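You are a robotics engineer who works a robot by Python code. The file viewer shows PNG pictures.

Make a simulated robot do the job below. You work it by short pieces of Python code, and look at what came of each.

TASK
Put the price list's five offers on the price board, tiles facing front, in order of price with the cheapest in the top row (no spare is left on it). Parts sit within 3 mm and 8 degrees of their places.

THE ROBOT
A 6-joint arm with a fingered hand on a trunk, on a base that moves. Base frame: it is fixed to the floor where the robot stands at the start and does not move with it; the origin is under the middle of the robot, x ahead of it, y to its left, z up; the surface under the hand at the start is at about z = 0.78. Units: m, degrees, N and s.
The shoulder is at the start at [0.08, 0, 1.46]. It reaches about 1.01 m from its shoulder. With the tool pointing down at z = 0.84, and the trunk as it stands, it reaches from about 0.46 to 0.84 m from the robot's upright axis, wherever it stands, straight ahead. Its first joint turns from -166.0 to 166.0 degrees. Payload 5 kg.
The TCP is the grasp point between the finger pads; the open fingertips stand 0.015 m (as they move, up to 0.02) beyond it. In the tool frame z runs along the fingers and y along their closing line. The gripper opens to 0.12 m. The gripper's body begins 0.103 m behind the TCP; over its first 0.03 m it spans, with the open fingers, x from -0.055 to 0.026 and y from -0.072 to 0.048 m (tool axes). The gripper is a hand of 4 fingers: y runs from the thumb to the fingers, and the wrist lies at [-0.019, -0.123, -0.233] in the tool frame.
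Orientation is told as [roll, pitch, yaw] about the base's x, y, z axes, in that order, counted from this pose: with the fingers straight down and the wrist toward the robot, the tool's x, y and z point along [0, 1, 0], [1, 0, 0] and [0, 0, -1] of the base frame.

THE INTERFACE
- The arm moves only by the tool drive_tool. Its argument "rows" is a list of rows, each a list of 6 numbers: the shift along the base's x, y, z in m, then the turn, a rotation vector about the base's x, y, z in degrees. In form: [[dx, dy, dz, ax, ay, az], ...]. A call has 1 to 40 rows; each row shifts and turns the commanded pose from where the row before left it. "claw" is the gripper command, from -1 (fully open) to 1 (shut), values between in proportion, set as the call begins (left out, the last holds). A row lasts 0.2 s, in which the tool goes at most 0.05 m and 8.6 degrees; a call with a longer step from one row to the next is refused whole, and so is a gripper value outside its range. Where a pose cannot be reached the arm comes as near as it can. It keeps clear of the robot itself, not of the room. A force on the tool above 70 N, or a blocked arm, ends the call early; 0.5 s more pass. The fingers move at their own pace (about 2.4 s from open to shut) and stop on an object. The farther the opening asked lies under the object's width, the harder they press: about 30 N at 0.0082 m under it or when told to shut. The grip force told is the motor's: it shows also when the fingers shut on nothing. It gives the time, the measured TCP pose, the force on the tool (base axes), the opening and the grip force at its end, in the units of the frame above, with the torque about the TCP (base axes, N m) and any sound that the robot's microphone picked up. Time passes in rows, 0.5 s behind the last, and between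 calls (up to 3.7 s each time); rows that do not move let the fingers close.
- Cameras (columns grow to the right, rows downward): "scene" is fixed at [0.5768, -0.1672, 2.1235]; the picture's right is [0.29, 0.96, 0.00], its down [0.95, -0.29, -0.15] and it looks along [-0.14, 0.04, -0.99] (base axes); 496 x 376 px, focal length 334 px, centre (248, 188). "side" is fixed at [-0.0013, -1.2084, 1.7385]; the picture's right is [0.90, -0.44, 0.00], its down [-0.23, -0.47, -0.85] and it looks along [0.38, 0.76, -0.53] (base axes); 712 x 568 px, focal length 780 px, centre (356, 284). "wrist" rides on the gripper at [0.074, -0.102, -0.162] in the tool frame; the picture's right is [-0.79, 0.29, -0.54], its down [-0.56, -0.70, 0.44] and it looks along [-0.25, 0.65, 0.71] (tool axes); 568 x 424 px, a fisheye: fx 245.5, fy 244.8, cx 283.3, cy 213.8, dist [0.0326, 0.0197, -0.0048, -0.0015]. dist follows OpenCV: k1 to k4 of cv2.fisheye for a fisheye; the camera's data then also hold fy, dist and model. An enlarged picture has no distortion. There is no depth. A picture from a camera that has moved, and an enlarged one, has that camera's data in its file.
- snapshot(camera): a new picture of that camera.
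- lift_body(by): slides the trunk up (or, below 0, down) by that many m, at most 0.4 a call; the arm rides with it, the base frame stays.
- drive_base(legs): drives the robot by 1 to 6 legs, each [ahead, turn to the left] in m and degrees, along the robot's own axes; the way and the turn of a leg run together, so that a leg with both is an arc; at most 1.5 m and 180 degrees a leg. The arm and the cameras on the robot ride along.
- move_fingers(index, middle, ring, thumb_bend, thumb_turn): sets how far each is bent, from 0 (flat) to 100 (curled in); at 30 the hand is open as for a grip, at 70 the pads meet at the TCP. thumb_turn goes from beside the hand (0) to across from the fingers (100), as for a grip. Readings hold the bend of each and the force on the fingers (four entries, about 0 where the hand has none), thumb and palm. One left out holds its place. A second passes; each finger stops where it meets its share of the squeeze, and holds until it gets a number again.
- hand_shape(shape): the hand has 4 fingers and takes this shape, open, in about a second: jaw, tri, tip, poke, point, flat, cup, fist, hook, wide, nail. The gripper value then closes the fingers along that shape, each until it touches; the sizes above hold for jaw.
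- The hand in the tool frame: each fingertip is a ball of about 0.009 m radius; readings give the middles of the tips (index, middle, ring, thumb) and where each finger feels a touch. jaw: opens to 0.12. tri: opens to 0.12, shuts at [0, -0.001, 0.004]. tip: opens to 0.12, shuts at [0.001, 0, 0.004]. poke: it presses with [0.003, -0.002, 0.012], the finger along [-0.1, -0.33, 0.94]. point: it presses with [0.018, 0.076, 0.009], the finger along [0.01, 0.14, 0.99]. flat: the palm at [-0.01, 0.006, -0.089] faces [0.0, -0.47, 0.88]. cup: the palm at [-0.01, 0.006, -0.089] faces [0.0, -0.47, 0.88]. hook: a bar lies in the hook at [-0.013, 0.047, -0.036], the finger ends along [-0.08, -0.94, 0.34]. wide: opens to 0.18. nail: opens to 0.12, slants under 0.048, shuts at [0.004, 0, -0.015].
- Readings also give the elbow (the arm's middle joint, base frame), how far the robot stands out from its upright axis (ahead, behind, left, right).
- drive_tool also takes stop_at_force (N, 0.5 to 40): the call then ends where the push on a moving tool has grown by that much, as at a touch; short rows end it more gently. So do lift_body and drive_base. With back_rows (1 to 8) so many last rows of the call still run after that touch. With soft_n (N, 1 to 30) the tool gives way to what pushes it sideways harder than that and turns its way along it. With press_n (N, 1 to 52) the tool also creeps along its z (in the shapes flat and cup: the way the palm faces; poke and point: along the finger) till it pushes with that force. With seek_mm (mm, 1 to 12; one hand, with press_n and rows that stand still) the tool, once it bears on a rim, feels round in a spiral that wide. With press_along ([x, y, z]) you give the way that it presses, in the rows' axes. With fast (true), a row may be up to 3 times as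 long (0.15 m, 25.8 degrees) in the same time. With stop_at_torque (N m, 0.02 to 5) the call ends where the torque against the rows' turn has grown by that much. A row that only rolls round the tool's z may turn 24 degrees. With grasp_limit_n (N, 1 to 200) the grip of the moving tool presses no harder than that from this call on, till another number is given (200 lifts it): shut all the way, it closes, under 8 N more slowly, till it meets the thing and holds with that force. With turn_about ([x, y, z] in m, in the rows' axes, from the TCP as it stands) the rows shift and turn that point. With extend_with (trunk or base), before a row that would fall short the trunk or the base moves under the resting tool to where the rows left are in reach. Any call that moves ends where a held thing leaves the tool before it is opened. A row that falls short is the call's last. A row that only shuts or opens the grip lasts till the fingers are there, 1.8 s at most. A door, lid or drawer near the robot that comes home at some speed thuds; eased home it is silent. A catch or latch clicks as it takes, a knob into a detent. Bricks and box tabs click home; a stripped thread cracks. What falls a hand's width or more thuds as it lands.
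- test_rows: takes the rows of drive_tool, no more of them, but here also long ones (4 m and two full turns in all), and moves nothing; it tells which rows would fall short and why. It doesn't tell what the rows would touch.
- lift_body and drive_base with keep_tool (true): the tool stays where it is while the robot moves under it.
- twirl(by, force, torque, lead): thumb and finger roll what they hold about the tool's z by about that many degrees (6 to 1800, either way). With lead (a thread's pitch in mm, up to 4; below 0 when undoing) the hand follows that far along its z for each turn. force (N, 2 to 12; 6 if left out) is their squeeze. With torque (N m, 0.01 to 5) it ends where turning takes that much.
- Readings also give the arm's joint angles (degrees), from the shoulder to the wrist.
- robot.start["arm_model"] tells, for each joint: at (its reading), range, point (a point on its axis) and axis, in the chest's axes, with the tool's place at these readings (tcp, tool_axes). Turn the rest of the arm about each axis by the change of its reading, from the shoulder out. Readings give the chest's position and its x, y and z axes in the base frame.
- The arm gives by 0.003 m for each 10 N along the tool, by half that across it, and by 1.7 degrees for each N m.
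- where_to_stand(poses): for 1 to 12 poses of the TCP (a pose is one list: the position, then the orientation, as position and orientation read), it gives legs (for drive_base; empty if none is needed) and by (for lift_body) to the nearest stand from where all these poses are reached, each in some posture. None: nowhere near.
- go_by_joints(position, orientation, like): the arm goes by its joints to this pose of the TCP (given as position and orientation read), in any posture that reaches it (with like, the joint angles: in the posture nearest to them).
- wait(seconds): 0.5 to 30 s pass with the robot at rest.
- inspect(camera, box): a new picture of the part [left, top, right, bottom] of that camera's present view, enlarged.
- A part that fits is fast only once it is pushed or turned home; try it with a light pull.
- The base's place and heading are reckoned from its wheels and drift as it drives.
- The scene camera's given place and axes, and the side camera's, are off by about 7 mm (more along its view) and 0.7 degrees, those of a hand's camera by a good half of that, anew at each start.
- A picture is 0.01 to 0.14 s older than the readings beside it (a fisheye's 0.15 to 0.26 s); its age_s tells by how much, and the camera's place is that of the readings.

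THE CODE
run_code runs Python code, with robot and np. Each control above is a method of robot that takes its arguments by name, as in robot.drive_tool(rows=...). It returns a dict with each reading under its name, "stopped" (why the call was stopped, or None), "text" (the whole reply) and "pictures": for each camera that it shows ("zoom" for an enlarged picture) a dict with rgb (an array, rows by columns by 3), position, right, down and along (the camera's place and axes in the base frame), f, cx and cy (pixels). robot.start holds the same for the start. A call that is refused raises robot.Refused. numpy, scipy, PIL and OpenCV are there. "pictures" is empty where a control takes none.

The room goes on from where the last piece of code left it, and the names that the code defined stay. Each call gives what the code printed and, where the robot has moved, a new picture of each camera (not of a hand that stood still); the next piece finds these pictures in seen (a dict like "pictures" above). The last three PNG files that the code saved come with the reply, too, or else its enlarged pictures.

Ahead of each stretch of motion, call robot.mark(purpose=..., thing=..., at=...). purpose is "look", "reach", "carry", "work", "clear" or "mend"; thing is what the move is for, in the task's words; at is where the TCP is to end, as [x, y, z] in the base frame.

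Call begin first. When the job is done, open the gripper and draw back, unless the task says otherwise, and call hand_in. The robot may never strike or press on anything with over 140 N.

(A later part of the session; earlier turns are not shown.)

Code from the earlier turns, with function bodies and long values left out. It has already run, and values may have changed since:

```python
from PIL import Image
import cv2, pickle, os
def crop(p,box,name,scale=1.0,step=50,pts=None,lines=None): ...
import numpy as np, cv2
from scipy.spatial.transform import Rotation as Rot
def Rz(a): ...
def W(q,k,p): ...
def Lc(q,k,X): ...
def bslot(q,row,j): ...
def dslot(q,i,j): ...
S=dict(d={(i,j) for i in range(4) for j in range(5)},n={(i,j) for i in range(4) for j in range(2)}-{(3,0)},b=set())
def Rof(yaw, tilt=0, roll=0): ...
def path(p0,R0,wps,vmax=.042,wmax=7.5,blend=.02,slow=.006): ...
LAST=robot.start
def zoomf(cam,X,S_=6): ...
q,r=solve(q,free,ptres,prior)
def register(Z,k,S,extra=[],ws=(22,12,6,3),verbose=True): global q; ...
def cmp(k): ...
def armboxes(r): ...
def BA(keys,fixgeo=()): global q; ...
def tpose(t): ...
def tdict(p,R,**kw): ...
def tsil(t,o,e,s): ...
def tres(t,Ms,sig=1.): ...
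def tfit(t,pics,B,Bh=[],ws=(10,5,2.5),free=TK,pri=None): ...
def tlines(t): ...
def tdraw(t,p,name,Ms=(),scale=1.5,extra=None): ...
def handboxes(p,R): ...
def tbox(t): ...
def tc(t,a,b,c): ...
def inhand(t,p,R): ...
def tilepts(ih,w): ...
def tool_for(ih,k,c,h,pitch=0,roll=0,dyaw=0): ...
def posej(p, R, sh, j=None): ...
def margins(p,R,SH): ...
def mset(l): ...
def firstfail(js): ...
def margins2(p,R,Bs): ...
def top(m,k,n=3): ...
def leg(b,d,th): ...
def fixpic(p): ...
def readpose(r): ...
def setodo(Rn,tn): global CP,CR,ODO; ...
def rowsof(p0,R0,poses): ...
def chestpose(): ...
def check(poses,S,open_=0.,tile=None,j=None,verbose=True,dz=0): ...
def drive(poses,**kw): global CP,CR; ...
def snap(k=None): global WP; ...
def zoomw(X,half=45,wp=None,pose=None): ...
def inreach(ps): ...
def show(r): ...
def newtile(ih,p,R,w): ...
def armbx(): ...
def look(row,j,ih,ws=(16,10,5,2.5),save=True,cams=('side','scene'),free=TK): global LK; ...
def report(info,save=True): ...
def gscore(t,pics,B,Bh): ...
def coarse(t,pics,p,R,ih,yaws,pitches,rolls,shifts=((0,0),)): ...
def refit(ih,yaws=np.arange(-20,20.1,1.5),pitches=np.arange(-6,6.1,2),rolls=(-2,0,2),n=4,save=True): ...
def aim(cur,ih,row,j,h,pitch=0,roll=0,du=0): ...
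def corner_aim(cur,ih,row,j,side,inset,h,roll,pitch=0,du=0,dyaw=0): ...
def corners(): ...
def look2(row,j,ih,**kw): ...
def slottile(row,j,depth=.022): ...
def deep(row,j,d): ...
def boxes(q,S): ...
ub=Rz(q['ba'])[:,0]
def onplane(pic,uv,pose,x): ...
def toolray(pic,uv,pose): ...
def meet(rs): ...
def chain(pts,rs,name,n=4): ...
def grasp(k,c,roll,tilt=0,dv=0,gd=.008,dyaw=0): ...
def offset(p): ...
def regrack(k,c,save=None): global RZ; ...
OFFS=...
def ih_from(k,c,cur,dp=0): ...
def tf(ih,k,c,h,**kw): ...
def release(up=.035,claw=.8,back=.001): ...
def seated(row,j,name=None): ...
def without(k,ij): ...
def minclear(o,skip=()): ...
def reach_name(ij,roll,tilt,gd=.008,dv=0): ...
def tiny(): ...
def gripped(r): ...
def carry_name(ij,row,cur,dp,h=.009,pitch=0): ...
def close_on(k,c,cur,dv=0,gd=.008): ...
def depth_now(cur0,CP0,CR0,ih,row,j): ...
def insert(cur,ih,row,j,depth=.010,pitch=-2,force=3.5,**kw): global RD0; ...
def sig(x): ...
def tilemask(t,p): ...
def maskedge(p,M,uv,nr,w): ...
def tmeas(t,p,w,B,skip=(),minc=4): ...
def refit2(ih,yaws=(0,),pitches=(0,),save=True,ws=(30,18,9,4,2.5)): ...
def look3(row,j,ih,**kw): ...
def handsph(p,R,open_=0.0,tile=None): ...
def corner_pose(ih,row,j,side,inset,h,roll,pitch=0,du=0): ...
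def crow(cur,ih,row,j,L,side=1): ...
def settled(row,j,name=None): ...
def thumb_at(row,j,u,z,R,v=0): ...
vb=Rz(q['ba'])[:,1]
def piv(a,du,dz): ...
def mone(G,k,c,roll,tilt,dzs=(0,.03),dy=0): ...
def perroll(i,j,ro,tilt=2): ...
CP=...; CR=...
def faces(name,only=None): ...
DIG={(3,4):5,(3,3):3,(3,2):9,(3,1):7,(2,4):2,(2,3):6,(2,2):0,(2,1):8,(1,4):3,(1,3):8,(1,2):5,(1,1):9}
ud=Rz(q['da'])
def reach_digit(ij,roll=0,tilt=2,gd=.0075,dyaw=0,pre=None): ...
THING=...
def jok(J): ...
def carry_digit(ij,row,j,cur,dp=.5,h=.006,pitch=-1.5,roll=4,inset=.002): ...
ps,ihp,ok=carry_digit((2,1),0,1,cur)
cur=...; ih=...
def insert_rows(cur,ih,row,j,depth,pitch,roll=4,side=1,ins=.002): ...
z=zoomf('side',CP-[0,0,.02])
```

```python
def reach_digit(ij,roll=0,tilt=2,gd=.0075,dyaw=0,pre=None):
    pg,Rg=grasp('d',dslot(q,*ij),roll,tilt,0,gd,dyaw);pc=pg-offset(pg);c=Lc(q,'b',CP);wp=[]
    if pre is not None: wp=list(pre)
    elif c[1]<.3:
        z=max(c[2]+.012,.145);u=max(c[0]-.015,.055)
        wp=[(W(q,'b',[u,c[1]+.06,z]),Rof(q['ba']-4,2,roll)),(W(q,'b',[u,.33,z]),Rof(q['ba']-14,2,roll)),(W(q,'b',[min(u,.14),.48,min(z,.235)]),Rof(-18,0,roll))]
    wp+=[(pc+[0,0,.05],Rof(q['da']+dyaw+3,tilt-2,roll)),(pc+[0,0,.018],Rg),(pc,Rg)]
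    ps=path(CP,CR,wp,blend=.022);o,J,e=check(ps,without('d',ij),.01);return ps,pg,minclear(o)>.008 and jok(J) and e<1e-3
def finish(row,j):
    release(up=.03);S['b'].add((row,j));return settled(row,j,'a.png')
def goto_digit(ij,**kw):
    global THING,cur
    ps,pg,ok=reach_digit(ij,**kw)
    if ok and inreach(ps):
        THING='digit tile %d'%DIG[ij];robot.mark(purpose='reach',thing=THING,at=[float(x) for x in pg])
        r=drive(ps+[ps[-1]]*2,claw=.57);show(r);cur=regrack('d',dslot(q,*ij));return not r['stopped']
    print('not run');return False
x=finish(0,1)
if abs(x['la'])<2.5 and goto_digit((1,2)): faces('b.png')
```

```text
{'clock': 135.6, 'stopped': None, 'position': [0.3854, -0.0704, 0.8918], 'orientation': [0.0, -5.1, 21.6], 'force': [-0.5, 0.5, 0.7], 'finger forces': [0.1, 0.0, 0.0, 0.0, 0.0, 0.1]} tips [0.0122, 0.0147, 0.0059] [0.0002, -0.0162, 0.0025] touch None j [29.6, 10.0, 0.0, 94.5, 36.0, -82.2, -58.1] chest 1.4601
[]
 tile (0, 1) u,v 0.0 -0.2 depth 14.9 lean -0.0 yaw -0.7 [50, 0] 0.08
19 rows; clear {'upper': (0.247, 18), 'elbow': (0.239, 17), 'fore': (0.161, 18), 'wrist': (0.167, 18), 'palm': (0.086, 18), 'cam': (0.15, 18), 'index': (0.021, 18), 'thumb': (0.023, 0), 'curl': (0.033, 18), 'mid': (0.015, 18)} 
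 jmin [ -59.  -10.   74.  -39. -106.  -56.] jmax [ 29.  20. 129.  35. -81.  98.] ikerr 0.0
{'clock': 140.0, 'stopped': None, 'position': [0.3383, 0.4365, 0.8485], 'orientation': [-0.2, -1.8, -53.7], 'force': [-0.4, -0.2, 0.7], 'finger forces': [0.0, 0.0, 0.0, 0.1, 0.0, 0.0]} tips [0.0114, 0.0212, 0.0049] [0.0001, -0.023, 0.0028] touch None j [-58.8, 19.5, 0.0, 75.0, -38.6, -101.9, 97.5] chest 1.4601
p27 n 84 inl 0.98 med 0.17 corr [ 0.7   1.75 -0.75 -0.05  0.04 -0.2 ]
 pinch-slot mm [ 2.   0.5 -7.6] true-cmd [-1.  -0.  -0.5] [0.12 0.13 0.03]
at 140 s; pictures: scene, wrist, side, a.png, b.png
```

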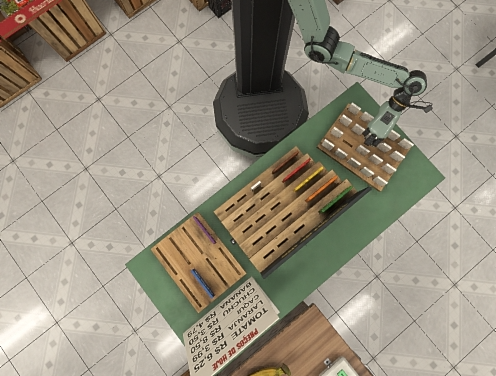

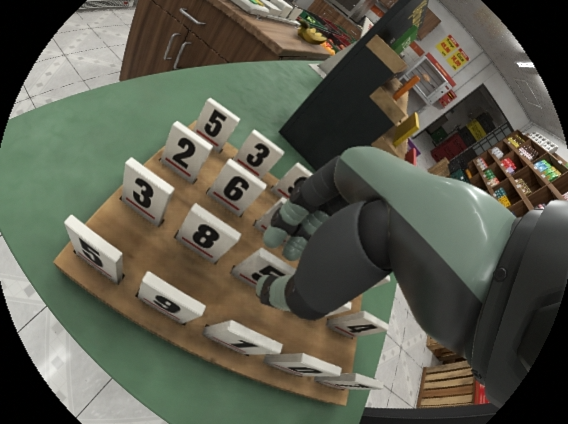

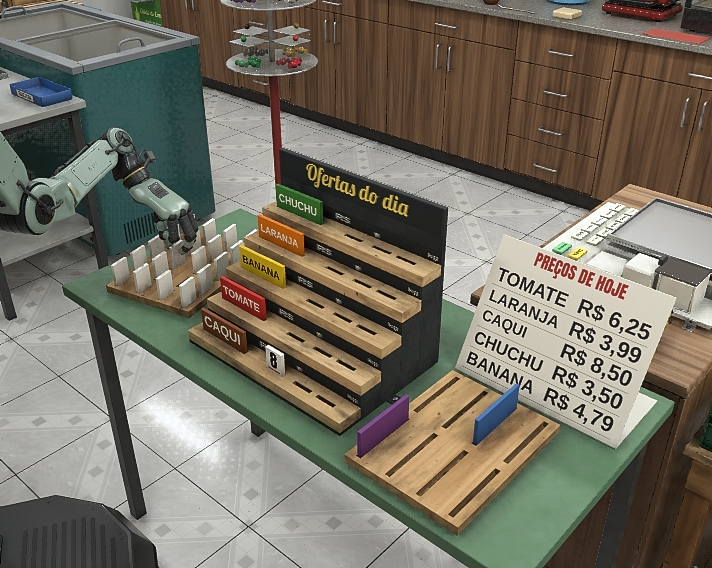

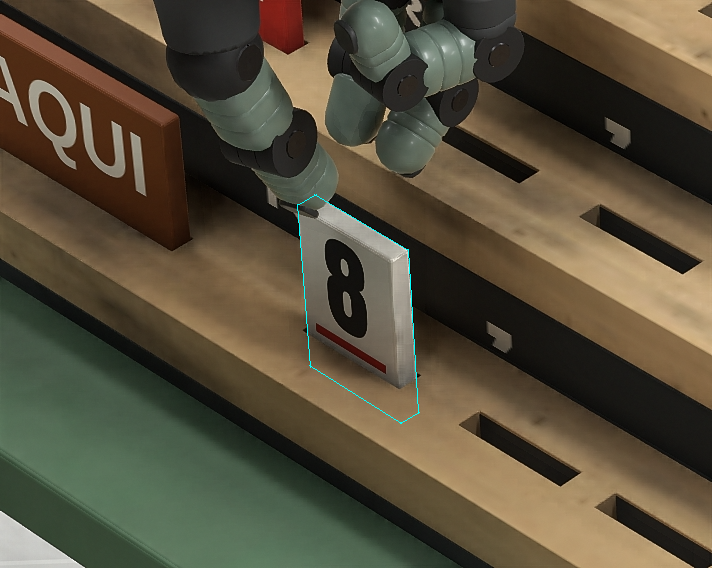

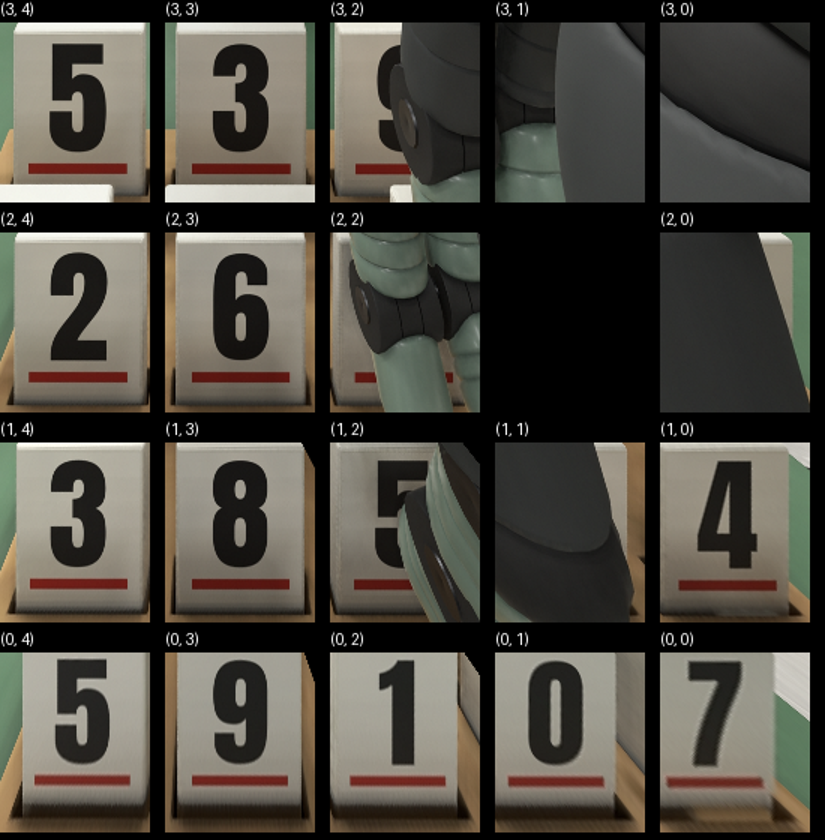

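```python
DIG.update({(0,4):5,(0,3):9,(0,2):1,(0,1):0,(0,0):7})
def place(ij,row,j,dp=1.5,depth=.010):
    global cur,ih,ihp,ps
    cur=close_on('d',dslot(q,*ij),cur,0,.0075)
    ps,ihp,ok=carry_digit(ij,row,j,cur,dp,pitch=-1)
    if not(gripped(LAST) and ok and inreach(ps)): print('carry not run');return False
    robot.mark(purpose='carry',thing=THING,at=[float(x) for x in ps[-1][0]-[0,0,.016]])
    r=drive(ps+[ps[-1]]*2);show(r)
    if r['stopped'] or not gripped(r): return False
    cur,ih=look3(row,j,ihp);OFFS.append((CP.copy(),cur[0]-CP));inf=LK['info'];per=[sum(len(m['s']) for m in LK['Ms'] if m['p'] is x) for x in [LK['Z'][0]]+LK['F']]
    if inf['inl']<.85 or min(per)<20 or np.abs(ih[0]-ihp[0])[1:].max()>.0018: print('fit doubtful',ihp[0]);return False
    d=insert(cur,ih,row,j,depth,-1,3)
    if d[2]>-6.5: print('not in');return False
    x=finish(row,j);return abs(x['la'])<2.5 and x['z']<-.006
ok=place((1,2),0,2);print(ok)
```

```text
{'clock': 141.5, 'stopped': None, 'position': [0.3393, 0.4378, 0.8494], 'orientation': [-0.2, -1.9, -53.7], 'force': [1.4, -0.1, -0.3], 'finger forces': [6.2, 6.5, 0.0, 0.1, 12.3, 0.1]} tips [0.0117, 0.0093, 0.0046] [0.0002, -0.0129, 0.0027] touch [[0.0117, 0.0023, 0.0047], [-0.0113, 0.0023, 0.0053], None, [-0.0003, -0.0062, 0.0025]] j [-59.0, 19.7, 0.0, 74.7, -38.6, -101.9, 97.7] chest 1.4601
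19 rows; clear {'upper': (0.252, 0), 'elbow': (0.243, 0), 'fore': (0.192, 0), 'wrist': (0.23, 18), 'palm': (0.083, 18), 'cam': (0.194, 18), 'index': (0.017, 18), 'thumb': (0.034, 18), 'curl': (0.057, 18), 'mid': (0.018, 18), 'tile': (0.013, 18)} 
 jmin [ -59.  -10.   84.  -41. -107.  -64.] jmax [ 32.  18. 135.  35. -79.  83.] ikerr 0.0
{'clock': 146.9, 'stopped': None, 'position': [0.4131, -0.1337, 0.8787], 'orientation': [-4.2, -4.4, 21.9], 'force': [1.0, -0.4, 0.3], 'finger forces': [7.0, 7.3, 0.0, 0.0, 14.1, 0.1]} tips [0.0117, 0.0081, 0.0041] [-0.0014, -0.0132, 0.0032] touch [[0.0113, 0.0016, 0.0041], [-0.0122, 0.0021, 0.0051], None, [-0.0011, -0.0052, 0.0029]] j [32.1, 16.8, 0.0, 83.1, 35.2, -77.6, -65.4] chest 1.4601
p28 n 72 inl 1.0 med 0.22 corr [-0.68  1.56  0.12 -0.06 -0.03 -0.68]
 fit {'n': 86, 'inl': 0.99, 'med': 0.11, 'sd': array([0.14, 0.04, 0.09, 0.09, 0.15, 0.15])} per cam [38, 48]
 bottom-slot mm [ 1.  -1.9  7.4] rpy [-3.58 -2.3   0.18] | in hand [-1.  -1.9 -3.8] [0.6 1.9 0.5] | true-cmd [-1.7 -0.8 -0.7]
  corner 1 [ 1.  -1.9  6. ]  corner -1 [ 1.  -1.8  8.8]
{'clock': 148.4, 'stopped': None, 'position': [0.4143, -0.1365, 0.8632], 'orientation': [-0.3, -3.0, 21.2], 'force': [-0.1, -0.8, 1.2], 'finger forces': [6.5, 9.8, 0.1, 0.1, 14.5, 0.0]} tips [0.0117, 0.0081, 0.0041] [-0.0014, -0.0132, 0.0032] touch [[0.0122, 0.0018, 0.004], [-0.012, 0.0012, 0.0053], None, [-0.0013, -0.0054, 0.0029]] j [32.4, 19.2, 0.0, 77.3, 35.7, -78.0, -64.7] chest 1.4601
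 bottom now [-0.2 -0.8 -8.3]
{'clock': 150.6, 'stopped': None, 'position': [0.4129, -0.1362, 0.8916], 'orientation': [-0.4, -3.0, 21.1], 'force': [0.5, 0.3, 0.8], 'finger forces': [0.1, 0.0, 0.0, 0.0, 0.0, 0.0]} tips [0.012, 0.0149, 0.0053] [0.0006, -0.0162, 0.003] touch None j [32.4, 19.3, 0.0, 82.1, 35.1, -81.9, -61.9] chest 1.4601
[]
 tile (0, 2) u,v 0.0 -0.9 depth 14.5 lean 0.0 yaw -0.3 [50, 0] 0.1
True
at 151 s; pictures: scene, wrist, side, look.png, a.png
```

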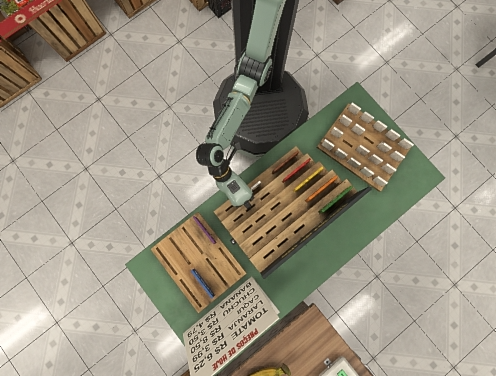

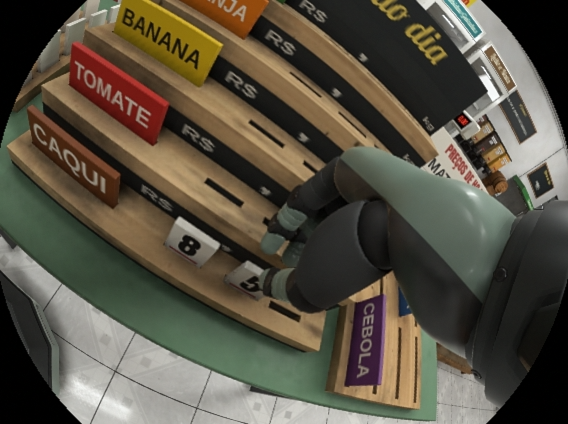

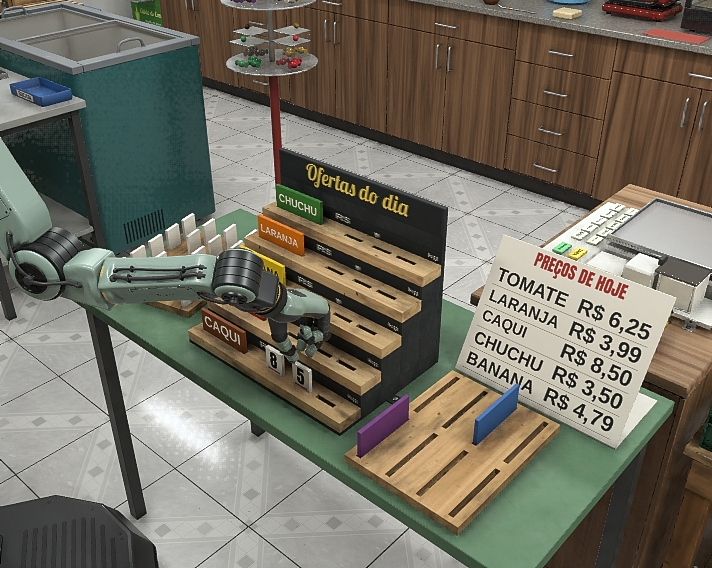

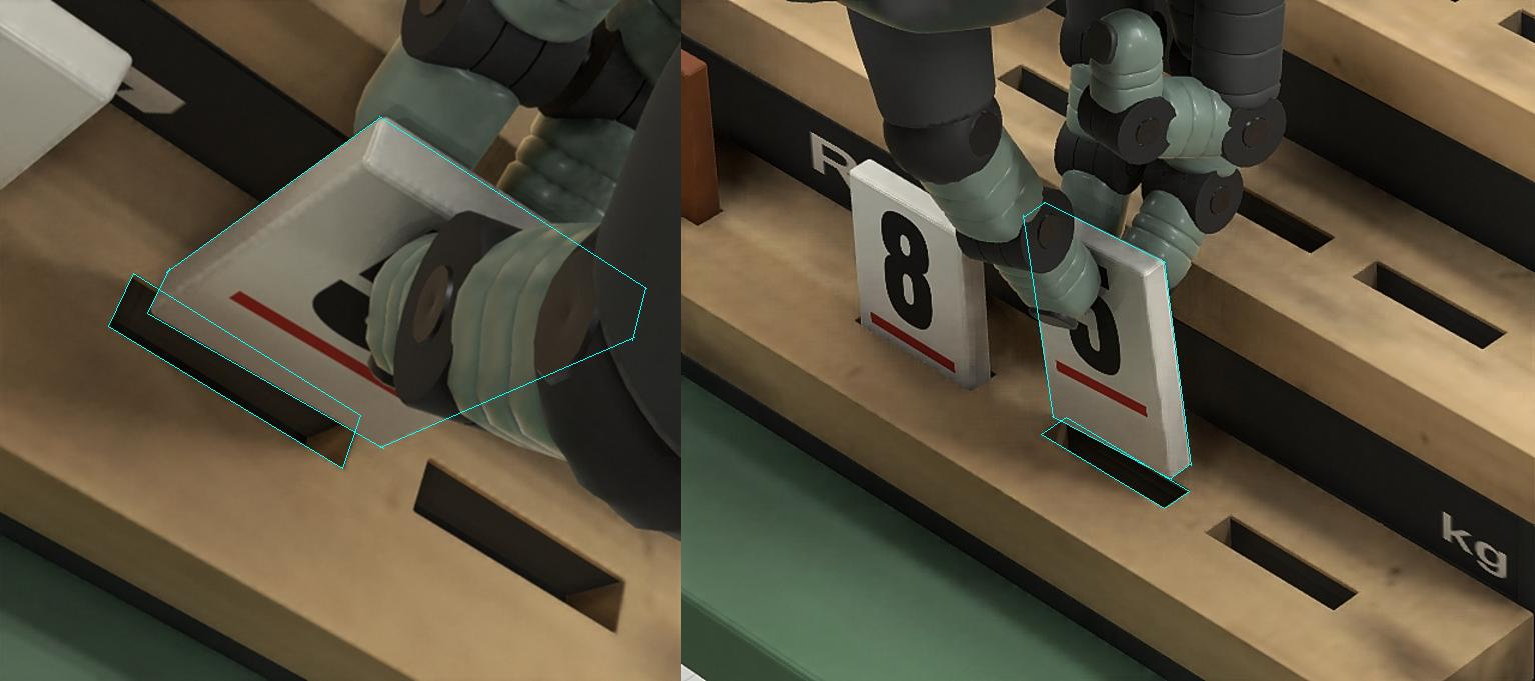

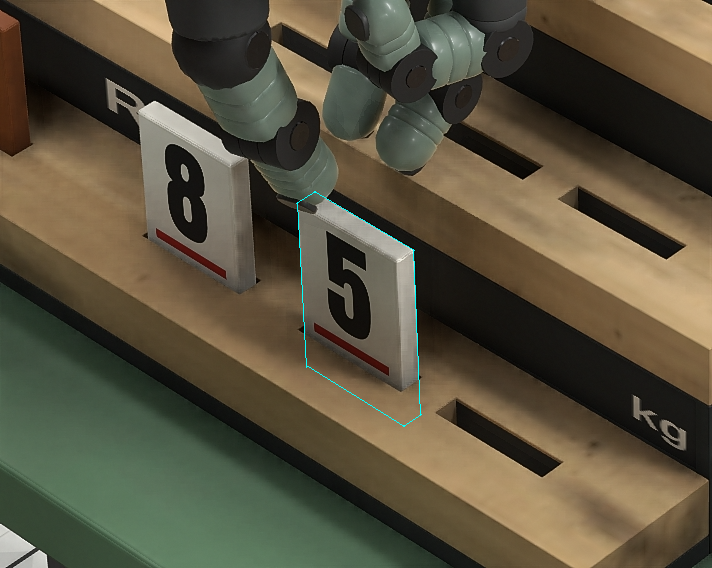

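```python
def place(ij,row,j,dp=0.5,depth=.0088,pitch=-2.2):
    global cur,ih,ihp,ps
    cur=close_on('d',dslot(q,*ij),cur,0,.007)
    ps,ihp,ok=carry_digit(ij,row,j,cur,dp,pitch=pitch)
    if not(gripped(LAST) and ok and inreach(ps)): print('carry not run');return False
    return place2(row,j,depth,pitch)
def place2(row,j,depth=.0088,pitch=-2.2):
    global cur,ih
    robot.mark(purpose='carry',thing=THING,at=[float(x) for x in ps[-1][0]-[0,0,.016]])
    r=drive(ps+[ps[-1]]*2);show(r)
    if r['stopped'] or not gripped(r): return False
    cur,ih=look3(row,j,ihp);OFFS.append((CP.copy(),cur[0]-CP));inf=LK['info'];per=[sum(len(m['s']) for m in LK['Ms'] if m['p'] is x) for x in [LK['Z'][0]]+LK['F']]
    if inf['inl']<.85 or min(per)<20 or np.abs(ih[0]-ihp[0])[1:].max()>.0018: print('fit doubtful',ihp[0]);return False
    d=insert(cur,ih,row,j,depth,pitch,3)
    if d[2]>-6.: print('not in');return False
    x=finish(row,j);return abs(x['la'])<2.5 and x['z']<-.006
def show(r): print({k:r.get(k) for k in('clock','stopped','force','finger forces')},'j',r['joint angles'])
if goto_digit((0,1),tilt=2,gd=.007): print(place((0,1),0,3))
```

```text
21 rows; clear {'upper': (0.268, 18), 'elbow': (0.255, 19), 'fore': (0.173, 20), 'wrist': (0.2, 20), 'palm': (0.086, 20), 'cam': (0.173, 20), 'index': (0.023, 20), 'thumb': (0.024, 0), 'curl': (0.033, 20), 'mid': (0.017, 20)} 
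 jmin [ -68.  -10.   83.  -40. -114.  -61.] jmax [ 32.  19. 129.  35. -81. 104.] ikerr 0.0
not run
at 151 s; pictures: none, as the robot has not moved
```

```python
def reach_digit(ij,roll=0,tilt=2,gd=.007,dyaw=0,pre=None):
    pg,Rg=grasp('d',dslot(q,*ij),roll,tilt,0,gd,dyaw);pc=pg-offset(pg);c=Lc(q,'b',CP);wp=[]
    if pre is not None: wp=list(pre)
    elif c[1]<.3:
        z=max(c[2]+.012,.145);u=max(c[0]-.015,.055)
        wp=[(W(q,'b',[u,c[1]+.06,z]),Rof(q['ba']-4,2,roll)),(W(q,'b',[u,.33,z]),Rof(q['ba']-14,2,roll)),(W(q,'b',[min(u,.14),.48,min(z,.235)]),Rof(-18,0,roll))]
    wp+=[(pc+[0,0,.052],Rof(q['da']+dyaw+9,tilt-4,roll)),(pc+[0,0,.018],Rg),(pc,Rg)]
    ps=path(CP,CR,wp,blend=.022);o,J,e=check(ps,without('d',ij),.01);print(J[-8:,4].round(0));return ps,pg,minclear(o)>.008 and jok(J) and e<1e-3
def carry_digit(ij,row,j,cur,dp=.5,h=.006,pitch=-1.5,roll=4,inset=.002):
    ihp=ih_from('d',dslot(q,*ij),cur,dp);c=bslot(q,row,j)[0];S['d'].discard(ij)
    end=corner_pose(ihp,row,j,1,inset,h,roll,pitch);u=max(c[0]-.022,.05);zt=max(c[2],.045)
    near=ij[0]<2 and ij[1]<3
    R1=Rot.from_rotvec(ud[:,1]*np.radians(6 if near else 0)).as_matrix()@CR;R1=Rz(20 if near else 10)@R1
    wp=[(CP+[0,0,.027],CR),(CP+[0,0,.08],R1),tf(ihp,'b',[min(u,.15),.46,zt],.076,dyaw=-32,pitch=pitch),tf(ihp,'b',[u,.29,zt],.078,dyaw=-6,pitch=pitch)]
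    if j==3 and row>0: wp.append(tf(ihp,'b',[u+.01,c[1]+.06,c[2]],.078,pitch=pitch))
    wp+=[(end[0]+[0,0,.07 if j>1 else .05]-ub*.005*(row>0)+vb*(.0 if j>1 else .008),end[1]),end]
    ps=path(CP,CR,wp,blend=.022);o,J,e=check(ps[2:-1],S,0,tilepts(ihp,.044));return ps,ihp,minclear(o)>.007 and jok(J) and e<1e-3
if goto_digit((0,1),tilt=1,gd=.007): print(place((0,1),0,3,1.))
```

```text
22 rows; clear {'upper': (0.268, 20), 'elbow': (0.256, 20), 'fore': (0.174, 21), 'wrist': (0.2, 21), 'palm': (0.086, 21), 'cam': (0.173, 21), 'index': (0.022, 21), 'thumb': (0.024, 0), 'curl': (0.033, 21), 'mid': (0.016, 21)} 
 jmin [ -68.  -10.   83.  -38. -112.  -61.] jmax [ 32.  19. 129.  35. -82. 103.] ikerr 0.0
[-102. -106. -109. -112. -112. -112. -111. -110.]
{'clock': 155.6, 'stopped': None, 'force': [0.0, 0.7, -0.2], 'finger forces': [0.0, 0.1, 0.1, 0.0, 0.0, 0.0]} j [-67.9, 13.3, 0.0, 84.3, -36.9, -109.9, 103.2]
p29 n 124 inl 0.94 med 0.25 corr [-2.33  2.55  0.64 -0.23  0.31 -0.15]
 pinch-slot mm [-1.7 -1.7 -7.6] true-cmd [-3.7  0.7 -1.1] [-0.17  0.63 -0.02]
{'clock': 157.6, 'stopped': None, 'force': [0.3, -0.7, -0.8], 'finger forces': [7.6, 6.5, 0.0, 0.0, 13.9, 0.0]} j [-67.7, 13.3, 0.0, 84.3, -37.0, -109.8, 103.0]
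23 rows; clear {'upper': (0.271, 0), 'elbow': (0.258, 0), 'fore': (0.194, 0), 'wrist': (0.229, 22), 'palm': (0.084, 22), 'cam': (0.195, 22), 'index': (0.019, 22), 'thumb': (0.033, 22), 'curl': (0.058, 22), 'mid': (0.019, 22), 'tile': (0.013, 22)} 
 jmin [ -67.  -10.   72.  -38. -113.  -69.] jmax [ 35.  26. 135.  36. -76.  95.] ikerr 0.0
{'clock': 163.4, 'stopped': None, 'force': [0.0, 0.1, 0.8], 'finger forces': [6.8, 7.4, 0.0, 0.0, 14.2, 0.1]} j [35.0, 24.9, 0.0, 71.0, 36.1, -75.5, -70.1]
p30 n 103 inl 1.0 med 0.32 corr [-0.59  0.99 -0.56 -0.03 -0.1  -0.12]
 fit {'n': 84, 'inl': 0.86, 'med': 0.07, 'sd': array([0.14, 0.04, 0.09, 0.09, 0.16, 0.14])} per cam [38, 46]
 bottom-slot mm [-1.3 -1.2  7.2] rpy [-4.14 -2.24 -0.3 ] | in hand [ 0.8 -1.5 -4.3] [ 0.4  1.6 -0.1] | true-cmd [-2.9  0.5 -1.7]
  corner 1 [-1.1 -1.2  5.6]  corner -1 [-1.5 -1.1  8.7]
{'clock': 165.0, 'stopped': None, 'force': [-0.8, 1.5, 0.4], 'finger forces': [7.0, 7.1, 0.0, 0.0, 14.2, 0.0]} j [35.8, 28.6, 0.0, 62.2, 38.5, -75.4, -71.8]
 bottom now [-0.2 -0.8 -7.6]
{'clock': 167.2, 'stopped': None, 'force': [0.1, -0.2, 0.1], 'finger forces': [0.0, 0.1, 0.1, 0.0, 0.0, 0.0]} j [35.8, 28.0, 0.0, 68.3, 37.6, -79.6, -68.4]
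[]
 tile (0, 3) u,v 0.0 -0.7 depth 14.6 lean -0.0 yaw -0.3 [49, 0] 0.11
True
at 167 s; pictures: scene, wrist, side, look.png, a.png
```

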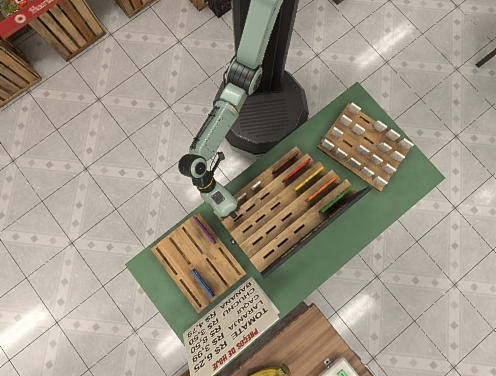

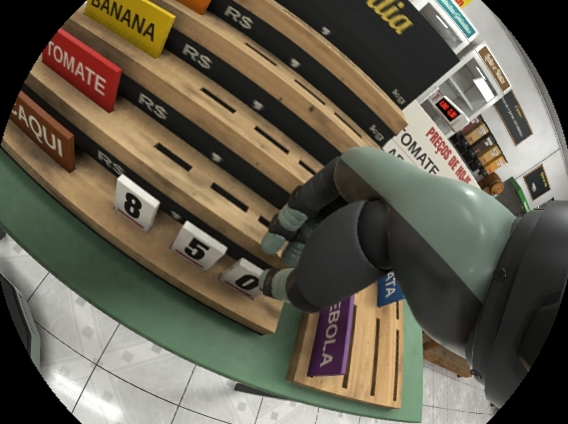

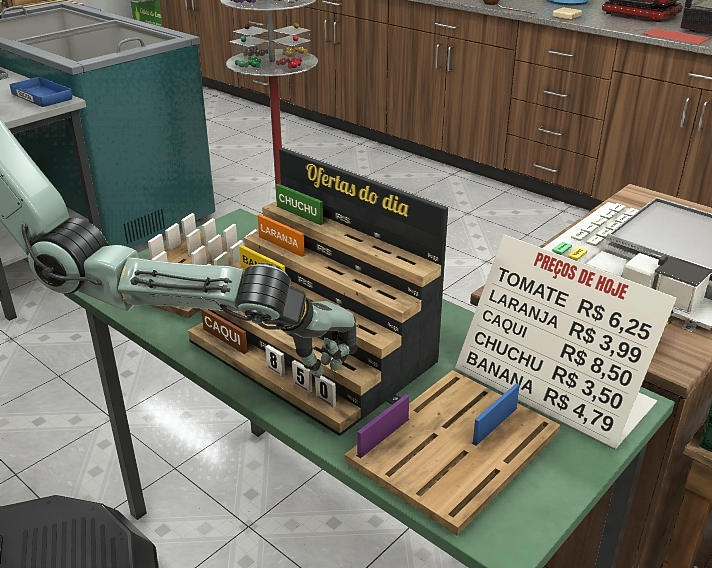

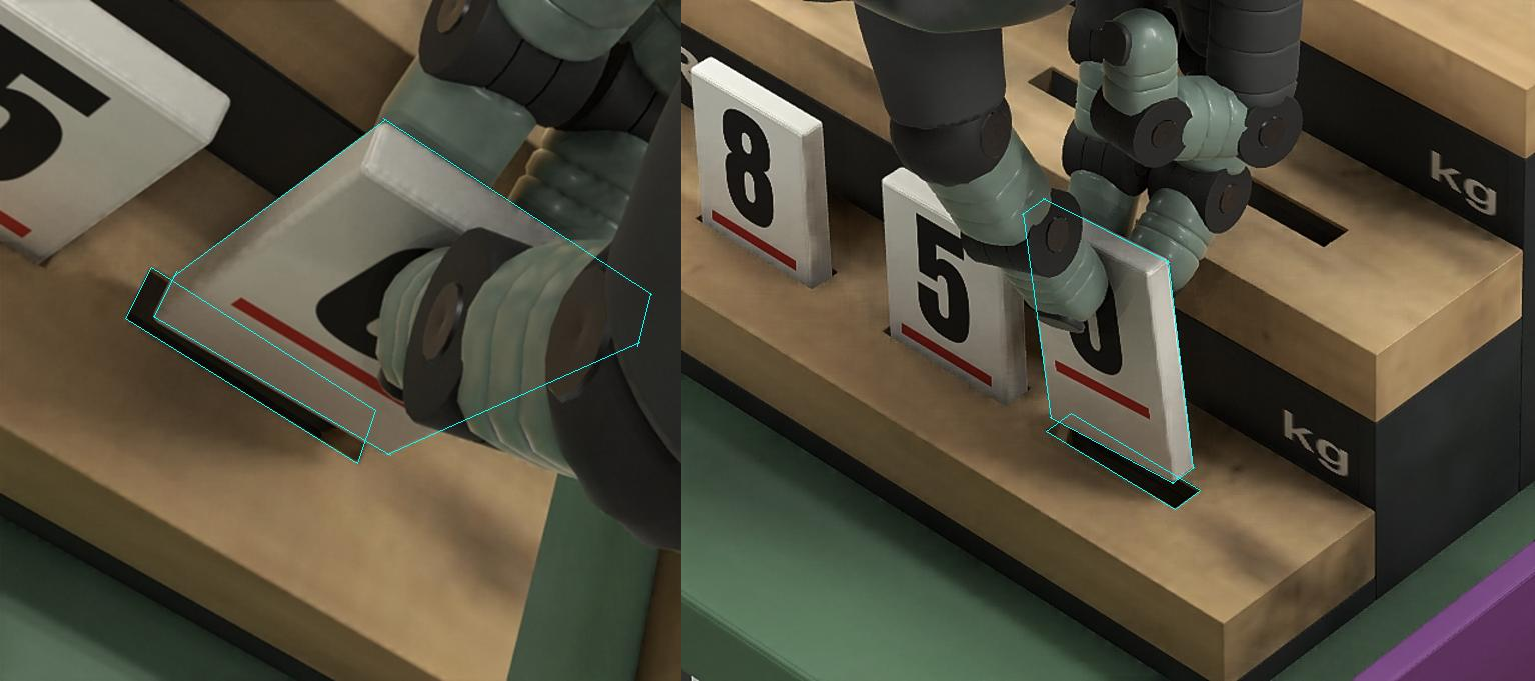

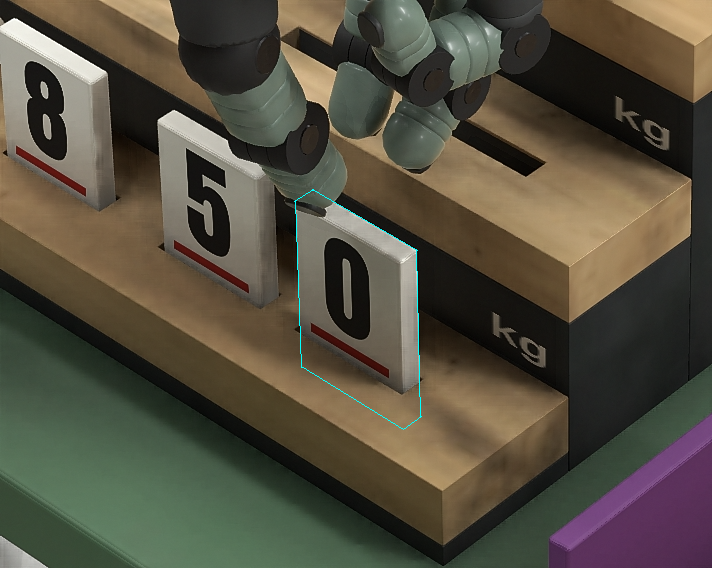

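```python
import inspect as _i
def finish(row,j):
    release(up=.03);S['b'].add((row,j));return settled(row,j)
def place2(row,j,depth=.0088,pitch=-2.2):
    global cur,ih
    robot.mark(purpose='carry',thing=THING,at=[float(x) for x in ps[-1][0]-[0,0,.016]])
    r=drive(ps+[ps[-1]]*2);show(r)
    if r['stopped'] or not gripped(r): return False
    cur,ih=look3(row,j,ihp);OFFS.append((CP.copy(),cur[0]-CP));inf=LK['info'];per=[sum(len(m['s']) for m in LK['Ms'] if m['p'] is x) for x in [LK['Z'][0]]+LK['F']]
    if inf['inl']<.8 or min(per)<20 or np.abs(ih[0]-ihp[0])[1:].max()>.0018: print('fit doubtful',ihp[0]);return False
    d=insert(cur,ih,row,j,depth,pitch,3)
    if d[2]>-6.: print('not in');return False
    x=finish(row,j);return abs(x['la'])<2.5 and x['z']<-.006
if goto_digit((2,3),tilt=4): print(place((2,3),1,1,-.5))
```

```text
23 rows; clear {'upper': (0.24, 19), 'elbow': (0.235, 19), 'fore': (0.171, 22), 'wrist': (0.149, 22), 'palm': (0.086, 22), 'cam': (0.141, 22), 'index': (0.024, 21), 'thumb': (0.021, 22), 'curl': (0.033, 22), 'mid': (0.018, 22)} 
 jmin [-52.  -9.  59. -41. -97. -67.] jmax [ 35.  29. 129.  37. -80.  96.] ikerr 0.0
[-95. -96. -97. -96. -96. -95. -94. -93.]
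{'clock': 172.3, 'stopped': None, 'force': [0.0, -0.3, -0.3], 'finger forces': [0.1, 0.1, 0.0, 0.0, 0.0, 0.0]} j [-52.0, 28.7, 0.0, 59.5, -40.7, -93.0, 96.2]
p31 n 43 inl 0.93 med 0.26 corr [ 0.23  2.43  1.4   0.01  0.16 -0.17]
 pinch-slot mm [-0.3  1.  -6.7] true-cmd [-0.9  1.1 -0.3] [ 0.2   0.24 -0.16]
{'clock': 173.8, 'stopped': None, 'force': [-0.1, -0.1, -0.5], 'finger forces': [5.4, 5.1, 0.1, 0.0, 10.5, 0.0]} j [-52.0, 28.7, 0.0, 59.6, -40.7, -93.0, 96.2]
17 rows; clear {'upper': (0.24, 0), 'elbow': (0.234, 0), 'fore': (0.184, 0), 'wrist': (0.193, 0), 'palm': (0.087, 16), 'cam': (0.185, 0), 'index': (0.02, 16), 'thumb': (0.037, 16), 'curl': (0.061, 16), 'mid': (0.02, 16), 'tile': (0.013, 16)} 
 jmin [-52.  -9.  70. -41. -98. -51.] jmax [ 22.  27. 135.  31. -81.  88.] ikerr 0.0
{'clock': 178.6, 'stopped': None, 'force': [0.1, -1.3, -0.5], 'finger forces': [6.7, 6.7, 0.0, 0.1, 13.4, 0.1]} j [22.4, 12.6, 0.0, 97.1, 30.7, -79.7, -51.7]
p32 n 99 inl 1.0 med 0.13 corr [-1.82  1.99  0.98  0.02 -0.04 -0.04]
 fit {'n': 88, 'inl': 0.99, 'med': 0.12, 'sd': array([0.15, 0.04, 0.08, 0.09, 0.16, 0.13])} per cam [39, 49]
 bottom-slot mm [-1.4 -2.6  6.7] rpy [-4.13 -1.58 -0.61] | in hand [-1.  -1.3 -3.4] [ 0.1  3.8 -0.2] | true-cmd [-1.5 -1.3 -1.9]
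  corner 1 [-1.2 -2.6  5.1]  corner -1 [-1.7 -2.5  8.3]
{'clock': 180.1, 'stopped': None, 'force': [-0.2, -0.4, -0.2], 'finger forces': [6.9, 6.7, 0.0, 0.0, 13.6, 0.1]} j [24.1, 14.3, 0.0, 91.6, 34.8, -80.2, -53.4]
 bottom now [ 1.1  1.  -9.8]
{'clock': 182.3, 'stopped': None, 'force': [0.5, -0.3, -0.5], 'finger forces': [0.0, 0.0, 0.0, 0.0, 0.0, 0.1]} j [24.2, 15.0, 0.0, 96.0, 34.4, -84.3, -50.6]
[]
 tile (1, 1) u,v 0.0 -0.3 depth 15.0 lean 0.0 yaw -0.2 [52, 0] 0.08
True
at 182 s; pictures: scene, wrist, side, look.png
```

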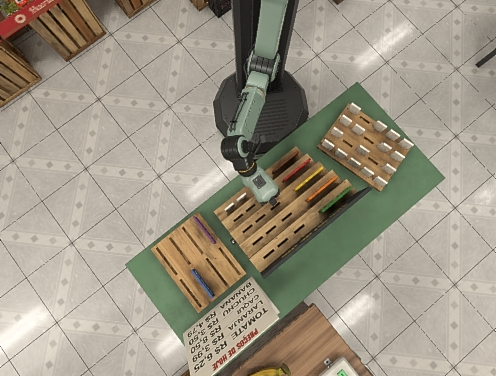

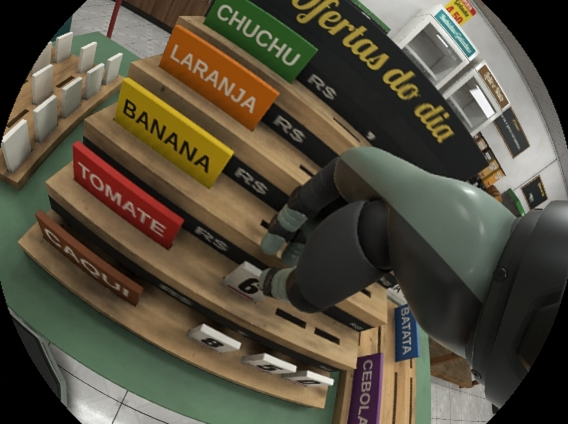

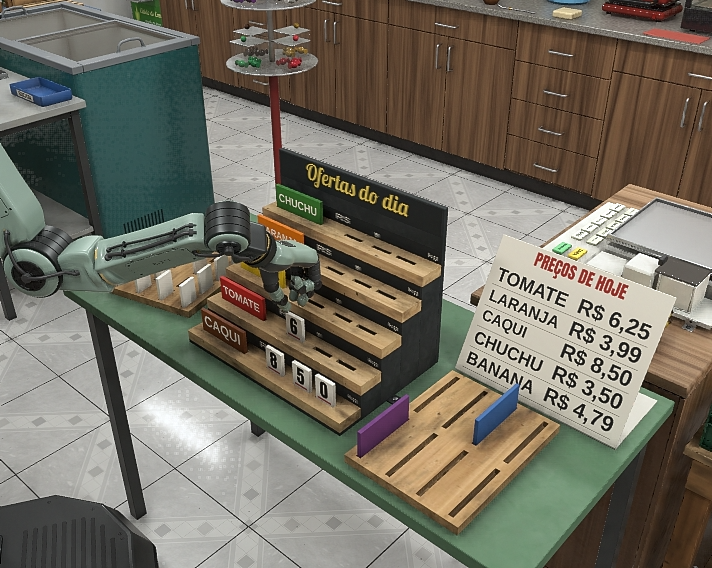

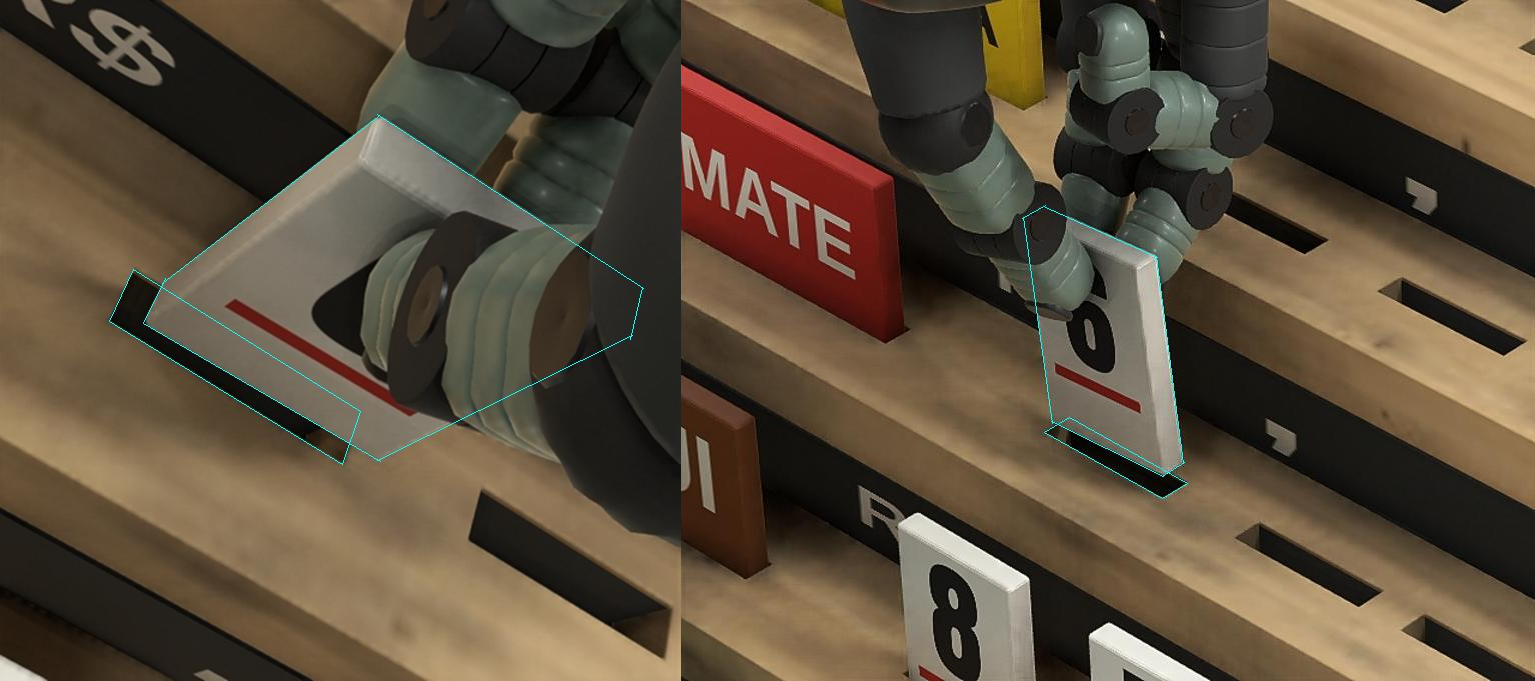

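```python
ok=goto_digit((2,4),tilt=4) and place((2,4),1,2,-.3);print(ok)
if ok:
    os.replace('look.png','look1.png');Image.open('look1.png').resize((770,341)).save('look1.png')
    ok=goto_digit((0,4),tilt=2,roll=3) and place((0,4),1,3,.5);print(ok)
```

```text
20 rows; clear {'upper': (0.239, 14), 'elbow': (0.235, 14), 'fore': (0.171, 19), 'wrist': (0.149, 19), 'palm': (0.083, 10), 'cam': (0.15, 19), 'index': (0.023, 19), 'thumb': (0.021, 19), 'curl': (0.043, 19), 'mid': (0.017, 19)} 
 jmin [-51.  -7.  31. -41. -94. -49.] jmax [ 23.  44. 127.  33. -82. 104.] ikerr 0.0
[-94. -94. -93. -91. -89. -87. -85. -83.]
{'clock': 186.9, 'stopped': None, 'force': [-0.3, -0.4, 0.8], 'finger forces': [0.1, 0.1, 0.0, 0.0, 0.1, 0.0]} j [-51.3, 43.1, 0.0, 33.2, -41.0, -83.5, 103.5]
p33 n 29 inl 0.93 med 0.11 corr [-0.19  1.5   0.35 -0.03  0.03 -0.22]
 pinch-slot mm [ 0.9 -1.8 -8.2] true-cmd [-1.9 -0.7 -1.5] [ 0.18  0.01 -0.21]
{'clock': 188.4, 'stopped': None, 'force': [0.9, 0.2, 1.0], 'finger forces': [7.5, 3.8, 0.0, 0.1, 11.1, 0.0]} j [-51.4, 42.9, 0.0, 33.9, -41.0, -83.9, 103.2]
21 rows; clear {'upper': (0.24, 2), 'elbow': (0.235, 2), 'fore': (0.194, 3), 'wrist': (0.193, 0), 'palm': (0.088, 20), 'cam': (0.191, 0), 'index': (0.02, 20), 'thumb': (0.037, 20), 'curl': (0.061, 20), 'mid': (0.021, 20), 'tile': (0.014, 20)} 
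 jmin [-51.  -9.  50. -41. -95. -57.] jmax [ 28.  39. 135.  34. -80.  93.] ikerr 0.0
{'clock': 194.2, 'stopped': None, 'force': [0.5, 0.4, -0.3], 'finger forces': [8.8, 6.8, 0.0, 0.1, 15.7, 0.0]} j [27.6, 21.1, 0.0, 84.7, 33.9, -79.4, -58.0]
p34 n 129 inl 1.0 med 0.29 corr [-0.6   2.16  0.39 -0.05 -0.08 -0.2 ]
 fit {'n': 90, 'inl': 1.0, 'med': 0.11, 'sd': array([0.14, 0.04, 0.08, 0.09, 0.15, 0.13])} per cam [41, 49]
 bottom-slot mm [-1.3 -1.1  6.9] rpy [-4.66 -3.41  3.7 ] | in hand [ 2.2 -2.4 -2.1] [-0.3  1.9  3.8] | true-cmd [-3.4 -0.3 -0.9]
  corner 1 [-2.6 -1.2  5.1]  corner -1 [ 0.  -1.   8.7]
fit doubtful [ 0.0018 -0.0005 -0.003 ]
False
at 194 s; pictures: scene, wrist, side, look.png
```

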